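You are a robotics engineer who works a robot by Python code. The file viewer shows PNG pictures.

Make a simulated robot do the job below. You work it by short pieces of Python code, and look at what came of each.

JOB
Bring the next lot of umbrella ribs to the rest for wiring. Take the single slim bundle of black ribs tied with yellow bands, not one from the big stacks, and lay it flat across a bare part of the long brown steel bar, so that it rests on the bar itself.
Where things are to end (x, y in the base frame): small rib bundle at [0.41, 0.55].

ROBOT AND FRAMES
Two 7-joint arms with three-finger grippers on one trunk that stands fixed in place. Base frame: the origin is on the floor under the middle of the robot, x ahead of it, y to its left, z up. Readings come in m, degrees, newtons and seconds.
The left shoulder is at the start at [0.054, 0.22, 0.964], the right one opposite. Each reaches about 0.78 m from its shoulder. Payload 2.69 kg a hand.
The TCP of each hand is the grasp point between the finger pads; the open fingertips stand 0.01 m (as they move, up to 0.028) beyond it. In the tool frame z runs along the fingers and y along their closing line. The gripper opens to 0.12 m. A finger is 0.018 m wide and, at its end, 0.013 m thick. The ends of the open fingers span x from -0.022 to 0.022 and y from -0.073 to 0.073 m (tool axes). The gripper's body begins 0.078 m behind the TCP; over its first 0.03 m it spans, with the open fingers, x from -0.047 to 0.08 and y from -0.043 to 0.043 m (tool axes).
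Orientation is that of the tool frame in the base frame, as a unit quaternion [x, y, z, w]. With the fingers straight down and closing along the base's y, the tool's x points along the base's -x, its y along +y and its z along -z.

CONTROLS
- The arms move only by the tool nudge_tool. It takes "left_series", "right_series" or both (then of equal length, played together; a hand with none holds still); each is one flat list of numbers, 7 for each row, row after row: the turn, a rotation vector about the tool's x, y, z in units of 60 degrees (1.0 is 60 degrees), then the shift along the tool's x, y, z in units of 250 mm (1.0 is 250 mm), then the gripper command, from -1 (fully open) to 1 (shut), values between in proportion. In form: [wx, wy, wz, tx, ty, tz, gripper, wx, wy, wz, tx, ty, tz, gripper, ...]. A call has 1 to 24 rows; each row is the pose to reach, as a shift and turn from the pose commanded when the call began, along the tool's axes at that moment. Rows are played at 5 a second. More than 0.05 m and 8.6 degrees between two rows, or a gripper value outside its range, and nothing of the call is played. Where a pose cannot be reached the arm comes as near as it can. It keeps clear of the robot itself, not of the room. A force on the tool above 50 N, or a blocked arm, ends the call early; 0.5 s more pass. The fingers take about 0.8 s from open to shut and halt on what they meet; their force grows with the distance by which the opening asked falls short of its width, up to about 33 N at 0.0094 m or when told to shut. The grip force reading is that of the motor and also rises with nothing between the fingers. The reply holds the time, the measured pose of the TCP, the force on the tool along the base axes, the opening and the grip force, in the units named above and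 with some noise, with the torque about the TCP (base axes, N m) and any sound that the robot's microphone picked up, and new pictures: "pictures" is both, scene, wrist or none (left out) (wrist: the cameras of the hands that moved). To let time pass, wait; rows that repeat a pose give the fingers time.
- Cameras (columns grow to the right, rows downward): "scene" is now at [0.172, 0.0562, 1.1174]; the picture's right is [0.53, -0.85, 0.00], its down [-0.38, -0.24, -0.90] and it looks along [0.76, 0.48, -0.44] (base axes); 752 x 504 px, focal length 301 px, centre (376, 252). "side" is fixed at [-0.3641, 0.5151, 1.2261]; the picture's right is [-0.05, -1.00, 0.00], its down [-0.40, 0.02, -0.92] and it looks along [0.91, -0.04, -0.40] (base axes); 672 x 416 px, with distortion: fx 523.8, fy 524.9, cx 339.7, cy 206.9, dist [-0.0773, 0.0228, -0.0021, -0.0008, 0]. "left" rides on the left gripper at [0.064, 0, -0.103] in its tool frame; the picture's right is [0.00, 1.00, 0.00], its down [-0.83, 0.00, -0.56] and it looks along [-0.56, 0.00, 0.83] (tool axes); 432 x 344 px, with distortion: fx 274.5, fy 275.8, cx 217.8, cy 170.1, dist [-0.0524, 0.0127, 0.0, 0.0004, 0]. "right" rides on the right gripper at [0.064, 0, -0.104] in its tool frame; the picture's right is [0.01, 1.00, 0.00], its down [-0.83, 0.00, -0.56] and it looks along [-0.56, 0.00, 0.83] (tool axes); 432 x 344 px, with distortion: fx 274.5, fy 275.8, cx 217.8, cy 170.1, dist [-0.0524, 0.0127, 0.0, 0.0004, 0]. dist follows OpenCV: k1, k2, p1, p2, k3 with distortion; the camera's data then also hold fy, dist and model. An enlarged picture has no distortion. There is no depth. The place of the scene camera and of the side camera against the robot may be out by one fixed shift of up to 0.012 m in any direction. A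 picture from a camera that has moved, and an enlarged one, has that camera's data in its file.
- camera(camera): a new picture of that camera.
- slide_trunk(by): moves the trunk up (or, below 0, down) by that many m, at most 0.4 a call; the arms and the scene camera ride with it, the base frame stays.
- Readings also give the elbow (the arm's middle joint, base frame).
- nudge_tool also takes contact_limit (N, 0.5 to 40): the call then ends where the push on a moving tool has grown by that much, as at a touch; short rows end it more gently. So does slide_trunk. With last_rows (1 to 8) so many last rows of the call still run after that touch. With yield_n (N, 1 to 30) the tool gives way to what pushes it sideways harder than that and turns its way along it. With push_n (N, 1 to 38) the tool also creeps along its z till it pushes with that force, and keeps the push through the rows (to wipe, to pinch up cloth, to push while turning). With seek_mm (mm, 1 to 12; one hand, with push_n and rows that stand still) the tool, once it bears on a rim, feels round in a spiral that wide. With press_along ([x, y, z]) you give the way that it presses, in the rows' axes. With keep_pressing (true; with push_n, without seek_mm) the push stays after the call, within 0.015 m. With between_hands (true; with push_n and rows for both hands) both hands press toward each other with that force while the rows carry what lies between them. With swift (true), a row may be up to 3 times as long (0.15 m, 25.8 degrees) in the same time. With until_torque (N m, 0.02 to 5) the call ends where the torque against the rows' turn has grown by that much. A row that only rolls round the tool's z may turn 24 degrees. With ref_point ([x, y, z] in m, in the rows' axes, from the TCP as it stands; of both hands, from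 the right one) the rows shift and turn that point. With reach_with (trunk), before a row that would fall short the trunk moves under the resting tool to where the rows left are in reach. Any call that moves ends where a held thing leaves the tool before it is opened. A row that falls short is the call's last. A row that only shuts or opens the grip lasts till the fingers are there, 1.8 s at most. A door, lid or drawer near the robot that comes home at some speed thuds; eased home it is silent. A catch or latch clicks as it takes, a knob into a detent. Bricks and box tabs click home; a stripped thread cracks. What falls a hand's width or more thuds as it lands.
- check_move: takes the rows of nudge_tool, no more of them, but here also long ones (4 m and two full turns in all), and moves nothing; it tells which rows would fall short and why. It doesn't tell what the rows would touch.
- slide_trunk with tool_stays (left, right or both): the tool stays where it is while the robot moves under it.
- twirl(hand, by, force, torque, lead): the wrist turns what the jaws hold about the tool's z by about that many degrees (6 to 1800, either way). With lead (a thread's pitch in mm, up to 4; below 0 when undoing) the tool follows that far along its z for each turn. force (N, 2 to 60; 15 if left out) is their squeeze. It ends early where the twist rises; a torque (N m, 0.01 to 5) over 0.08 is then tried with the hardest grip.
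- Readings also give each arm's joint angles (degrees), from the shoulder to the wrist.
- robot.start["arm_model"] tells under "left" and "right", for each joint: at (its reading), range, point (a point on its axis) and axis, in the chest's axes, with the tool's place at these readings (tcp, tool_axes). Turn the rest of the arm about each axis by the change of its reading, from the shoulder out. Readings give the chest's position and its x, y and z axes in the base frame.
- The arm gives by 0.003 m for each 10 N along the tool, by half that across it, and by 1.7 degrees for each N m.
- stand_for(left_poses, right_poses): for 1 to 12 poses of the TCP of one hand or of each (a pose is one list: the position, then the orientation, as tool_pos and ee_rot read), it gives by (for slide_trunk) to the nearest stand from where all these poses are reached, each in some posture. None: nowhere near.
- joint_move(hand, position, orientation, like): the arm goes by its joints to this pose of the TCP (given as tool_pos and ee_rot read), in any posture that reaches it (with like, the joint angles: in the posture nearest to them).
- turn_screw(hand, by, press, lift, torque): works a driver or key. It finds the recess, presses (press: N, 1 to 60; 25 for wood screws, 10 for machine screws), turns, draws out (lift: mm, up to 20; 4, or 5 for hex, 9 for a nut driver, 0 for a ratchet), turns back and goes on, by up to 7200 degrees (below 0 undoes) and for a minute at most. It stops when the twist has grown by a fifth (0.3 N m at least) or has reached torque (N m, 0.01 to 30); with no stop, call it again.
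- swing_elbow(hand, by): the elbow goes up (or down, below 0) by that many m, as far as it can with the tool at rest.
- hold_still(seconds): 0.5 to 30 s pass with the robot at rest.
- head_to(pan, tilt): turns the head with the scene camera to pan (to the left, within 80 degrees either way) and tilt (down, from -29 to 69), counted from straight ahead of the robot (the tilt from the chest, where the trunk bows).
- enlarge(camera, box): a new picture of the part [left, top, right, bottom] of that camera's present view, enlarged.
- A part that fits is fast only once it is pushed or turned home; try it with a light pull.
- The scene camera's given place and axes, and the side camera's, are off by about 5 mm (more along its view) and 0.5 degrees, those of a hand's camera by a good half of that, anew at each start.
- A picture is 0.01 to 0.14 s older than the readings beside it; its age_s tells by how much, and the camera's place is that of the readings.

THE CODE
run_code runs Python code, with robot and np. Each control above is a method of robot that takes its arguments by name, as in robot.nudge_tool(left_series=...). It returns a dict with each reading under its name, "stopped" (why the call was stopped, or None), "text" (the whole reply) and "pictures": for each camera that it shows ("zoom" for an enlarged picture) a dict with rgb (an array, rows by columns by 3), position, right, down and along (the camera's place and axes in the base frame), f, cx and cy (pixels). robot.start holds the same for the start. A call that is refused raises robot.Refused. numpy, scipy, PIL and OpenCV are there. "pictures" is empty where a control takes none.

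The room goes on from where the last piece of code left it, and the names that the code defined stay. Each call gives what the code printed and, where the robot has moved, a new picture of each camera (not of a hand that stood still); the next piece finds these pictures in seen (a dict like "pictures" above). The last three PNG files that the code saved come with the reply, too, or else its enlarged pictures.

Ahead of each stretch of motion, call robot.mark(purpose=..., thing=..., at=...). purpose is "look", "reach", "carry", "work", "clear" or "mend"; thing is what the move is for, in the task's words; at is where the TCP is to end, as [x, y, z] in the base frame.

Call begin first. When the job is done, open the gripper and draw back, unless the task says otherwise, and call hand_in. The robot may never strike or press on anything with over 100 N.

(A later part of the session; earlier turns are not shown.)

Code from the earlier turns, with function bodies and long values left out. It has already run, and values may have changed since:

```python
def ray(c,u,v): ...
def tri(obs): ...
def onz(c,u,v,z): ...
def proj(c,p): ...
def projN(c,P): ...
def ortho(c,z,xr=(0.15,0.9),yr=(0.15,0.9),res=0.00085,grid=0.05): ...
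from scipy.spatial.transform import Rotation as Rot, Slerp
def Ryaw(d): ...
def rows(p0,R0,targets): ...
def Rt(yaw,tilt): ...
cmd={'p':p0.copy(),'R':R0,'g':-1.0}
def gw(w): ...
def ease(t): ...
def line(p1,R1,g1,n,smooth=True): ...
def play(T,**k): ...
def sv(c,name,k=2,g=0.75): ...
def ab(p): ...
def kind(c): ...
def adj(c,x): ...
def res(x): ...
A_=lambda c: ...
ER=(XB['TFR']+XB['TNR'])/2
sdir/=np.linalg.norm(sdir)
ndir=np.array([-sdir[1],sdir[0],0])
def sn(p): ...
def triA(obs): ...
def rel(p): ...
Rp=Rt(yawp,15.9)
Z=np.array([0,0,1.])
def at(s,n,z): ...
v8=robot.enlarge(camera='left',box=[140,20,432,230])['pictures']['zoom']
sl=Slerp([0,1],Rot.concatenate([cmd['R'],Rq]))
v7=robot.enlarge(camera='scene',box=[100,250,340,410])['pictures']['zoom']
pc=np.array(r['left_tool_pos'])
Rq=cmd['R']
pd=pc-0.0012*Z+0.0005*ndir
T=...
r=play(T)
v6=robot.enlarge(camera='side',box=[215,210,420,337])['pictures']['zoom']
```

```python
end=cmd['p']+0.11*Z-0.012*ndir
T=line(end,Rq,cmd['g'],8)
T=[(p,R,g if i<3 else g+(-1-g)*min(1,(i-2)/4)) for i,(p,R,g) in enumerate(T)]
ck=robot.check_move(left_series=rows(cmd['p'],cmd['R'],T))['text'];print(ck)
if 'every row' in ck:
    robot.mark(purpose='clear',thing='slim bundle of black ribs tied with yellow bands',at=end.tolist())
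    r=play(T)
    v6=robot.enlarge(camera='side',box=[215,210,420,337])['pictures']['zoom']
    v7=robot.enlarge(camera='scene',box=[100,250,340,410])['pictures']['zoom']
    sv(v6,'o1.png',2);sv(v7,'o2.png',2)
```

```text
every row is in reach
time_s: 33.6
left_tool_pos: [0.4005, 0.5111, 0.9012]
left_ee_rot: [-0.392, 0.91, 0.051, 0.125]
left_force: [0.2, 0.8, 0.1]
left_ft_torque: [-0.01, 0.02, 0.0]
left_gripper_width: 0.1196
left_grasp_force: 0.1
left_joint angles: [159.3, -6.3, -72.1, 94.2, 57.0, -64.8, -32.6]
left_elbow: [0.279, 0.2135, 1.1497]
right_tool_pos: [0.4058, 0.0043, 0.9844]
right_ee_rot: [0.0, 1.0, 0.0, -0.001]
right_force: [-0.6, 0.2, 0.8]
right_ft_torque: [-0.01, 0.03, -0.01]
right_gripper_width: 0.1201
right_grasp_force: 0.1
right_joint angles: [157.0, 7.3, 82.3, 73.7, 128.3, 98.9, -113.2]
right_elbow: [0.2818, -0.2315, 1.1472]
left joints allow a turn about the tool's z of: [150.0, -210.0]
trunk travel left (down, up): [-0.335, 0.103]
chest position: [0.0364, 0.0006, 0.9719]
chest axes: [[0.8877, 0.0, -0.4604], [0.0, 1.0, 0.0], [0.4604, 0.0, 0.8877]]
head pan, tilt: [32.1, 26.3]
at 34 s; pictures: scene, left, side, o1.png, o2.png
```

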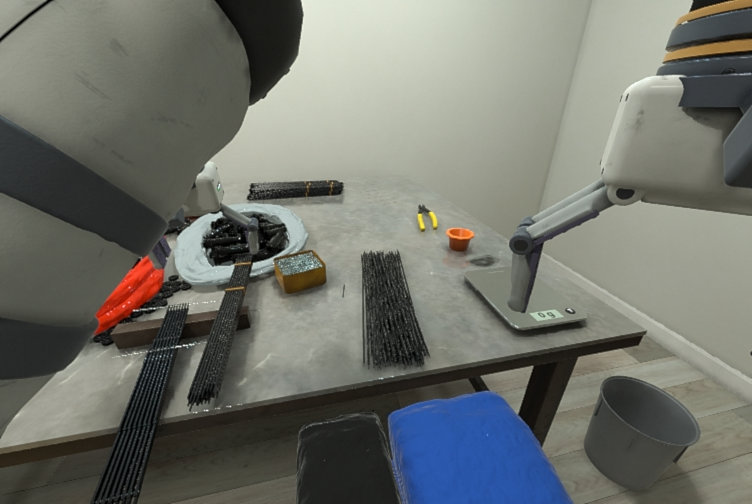

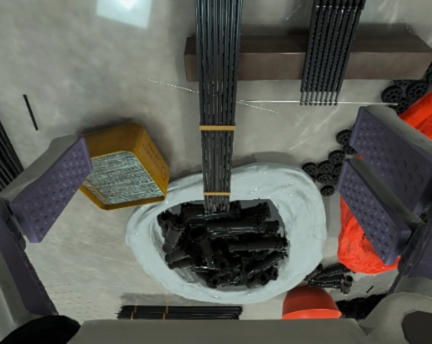

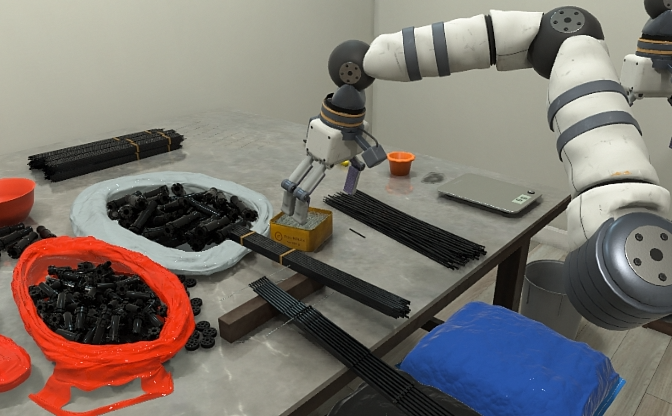

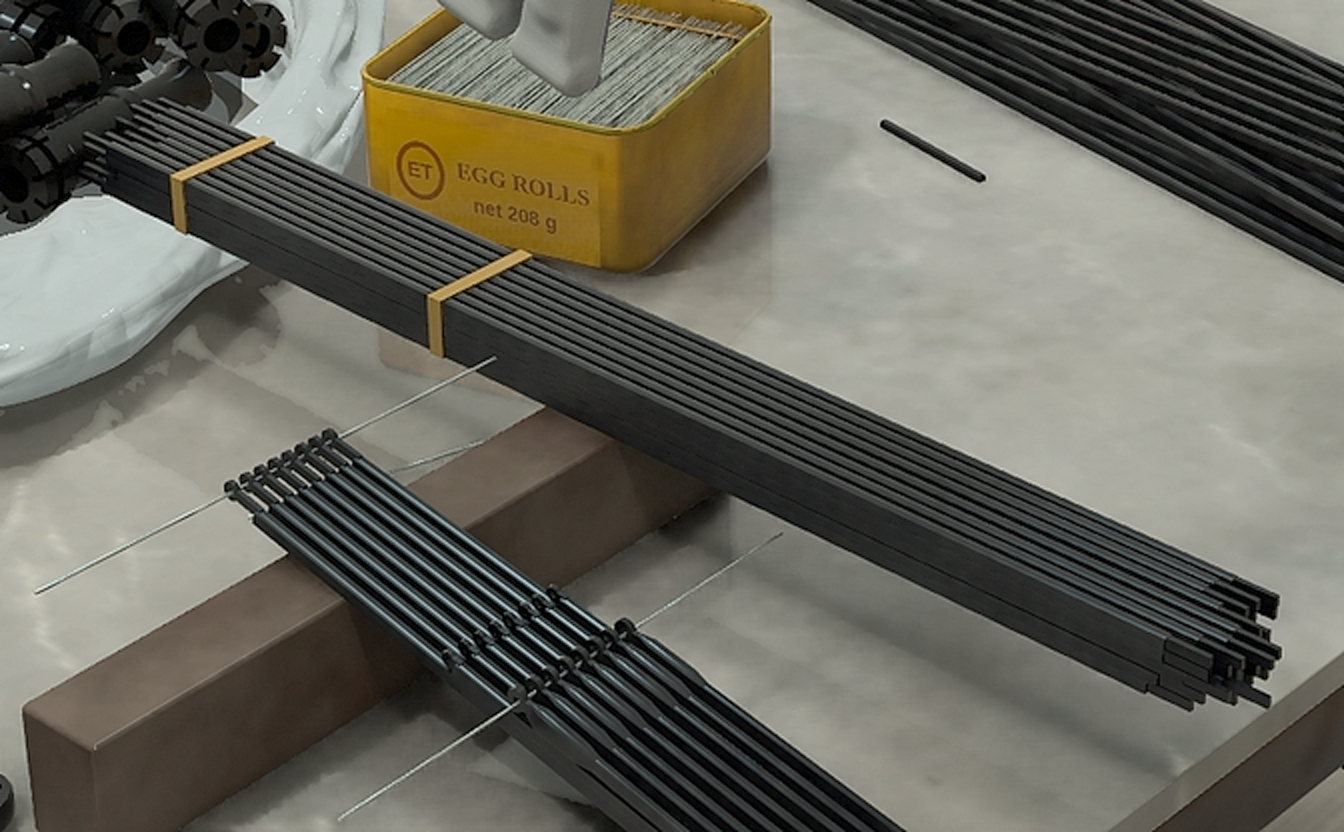

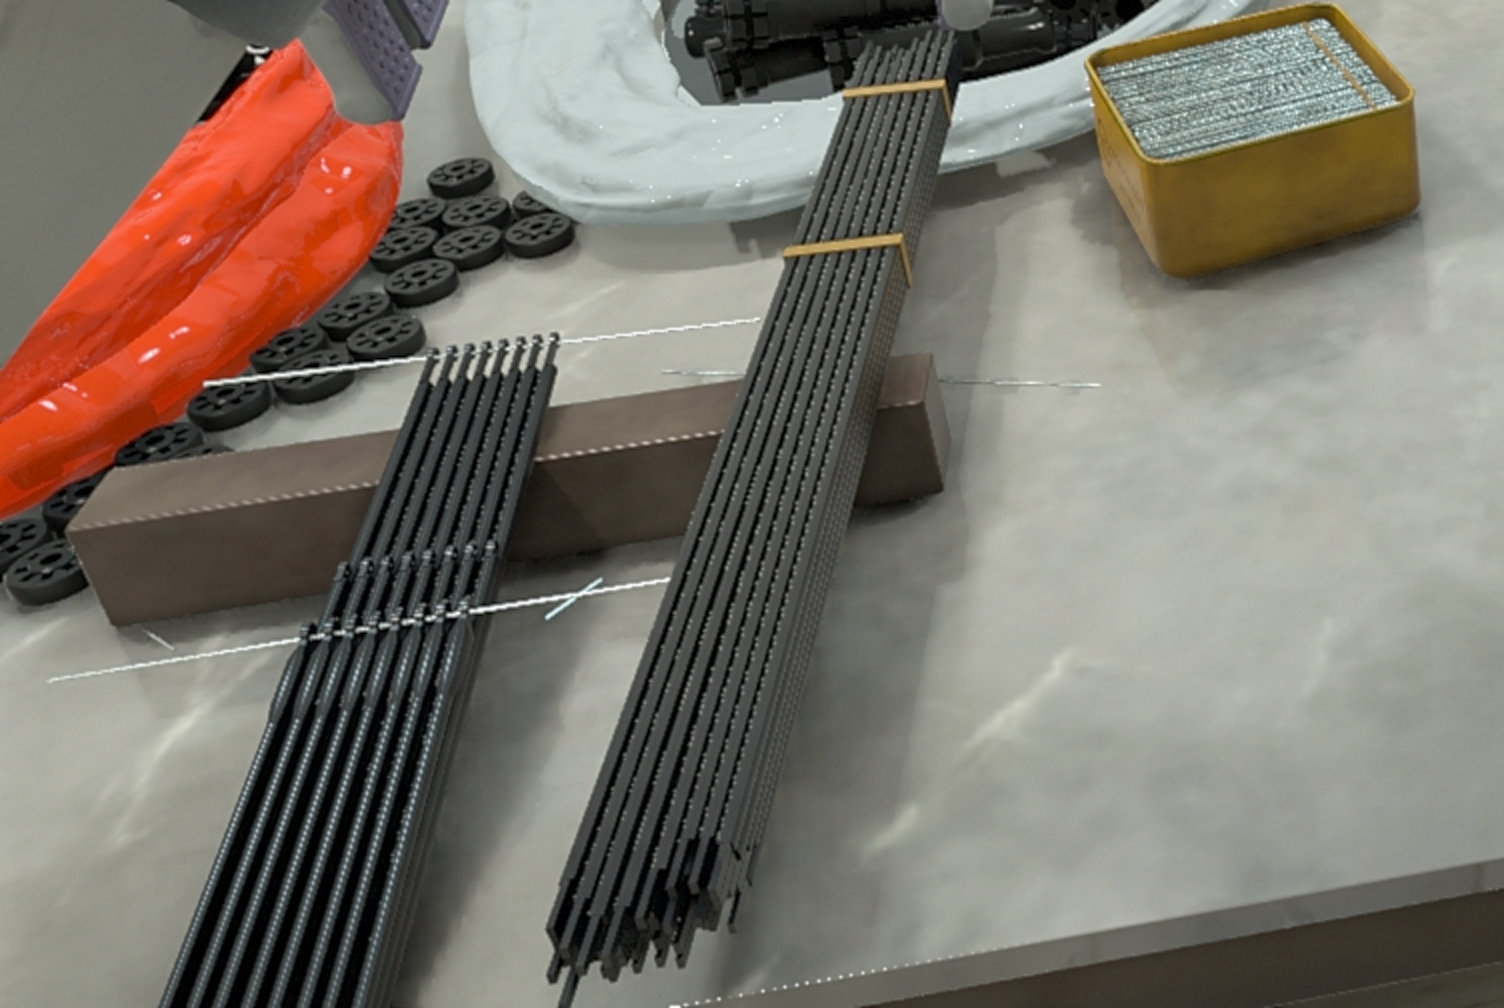

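```python
o={}
for nm,obs in dict(b2L=[(v6,88,89),(v7,422,46.5)],b2R=[(v6,135,70),(v7,472,42)],b1L=[(v6,216.5,149),(v7,392,126.5)],b1R=[(v6,264,126.5),(v7,451,119.5)],nearR=[(v6,638.5,298),(v7,357,436)]).items():
    p,e=triA(obs);o[nm]=p;print(nm,p,sn(p),e)
m1=(o['b1L']+o['b1R'])/2;m2=(o['b2L']+o['b2R'])/2;u=(m2-m1)/np.linalg.norm(m2-m1)
c=m1-0.0535*u;print('centre',c,sn(c),'off target',np.linalg.norm(c[:2]-[0.41,0.55]),'pitch',np.degrees(np.arcsin(u[2])))
v8=robot.enlarge(camera='left',box=[140,20,340,220])['pictures']['zoom'];sv(v8,'o3.png',2)
```

```text
b2L [0.5259 0.6699 0.7764] (-0.04, 0.1637, 0.7764) [0.0002, 0.0002]
b2R [0.5509 0.6454 0.7758] (-0.0051, 0.1621, 0.7758) [0.0004, 0.0004]
b1L [0.4492 0.5908 0.7765] (-0.0445, 0.0536, 0.7765) [0.0002, 0.0002]
b1R [0.4748 0.5662 0.7761] (-0.009, 0.0523, 0.7761) [0.0001, 0.0001]
nearR [0.2984 0.3873 0.7767] (-0.0212, -0.1986, 0.7767) [0.0011, 0.0011]
centre [0.42484446 0.54000706 0.77639727] (-0.0288, -0.0005, 0.7764) off target 0.01789460715368129 pitch -0.10416678787030371
at 36 s; pictures: o3.png
```

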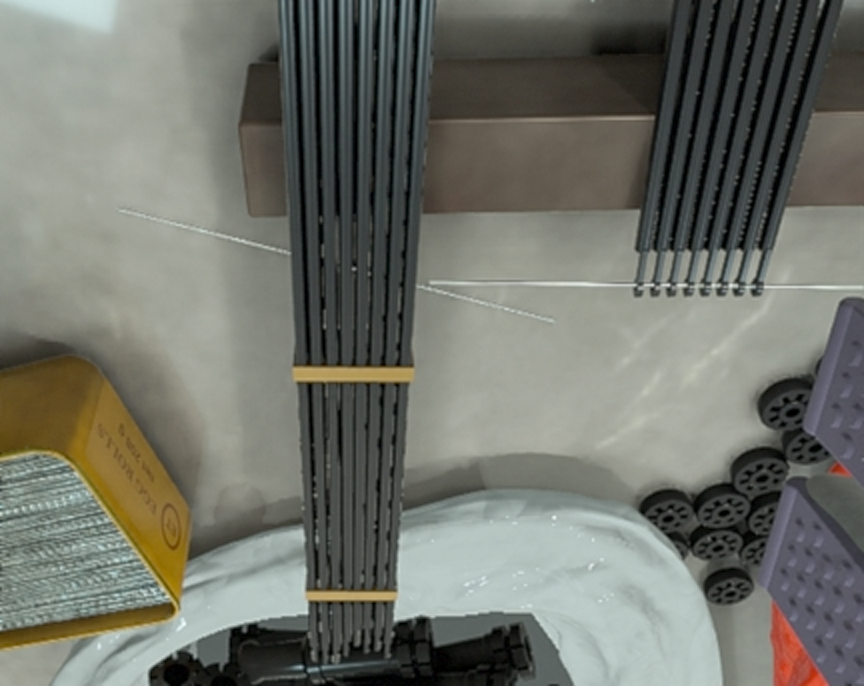

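Request:
hand_in()

```text
Handed in.
```

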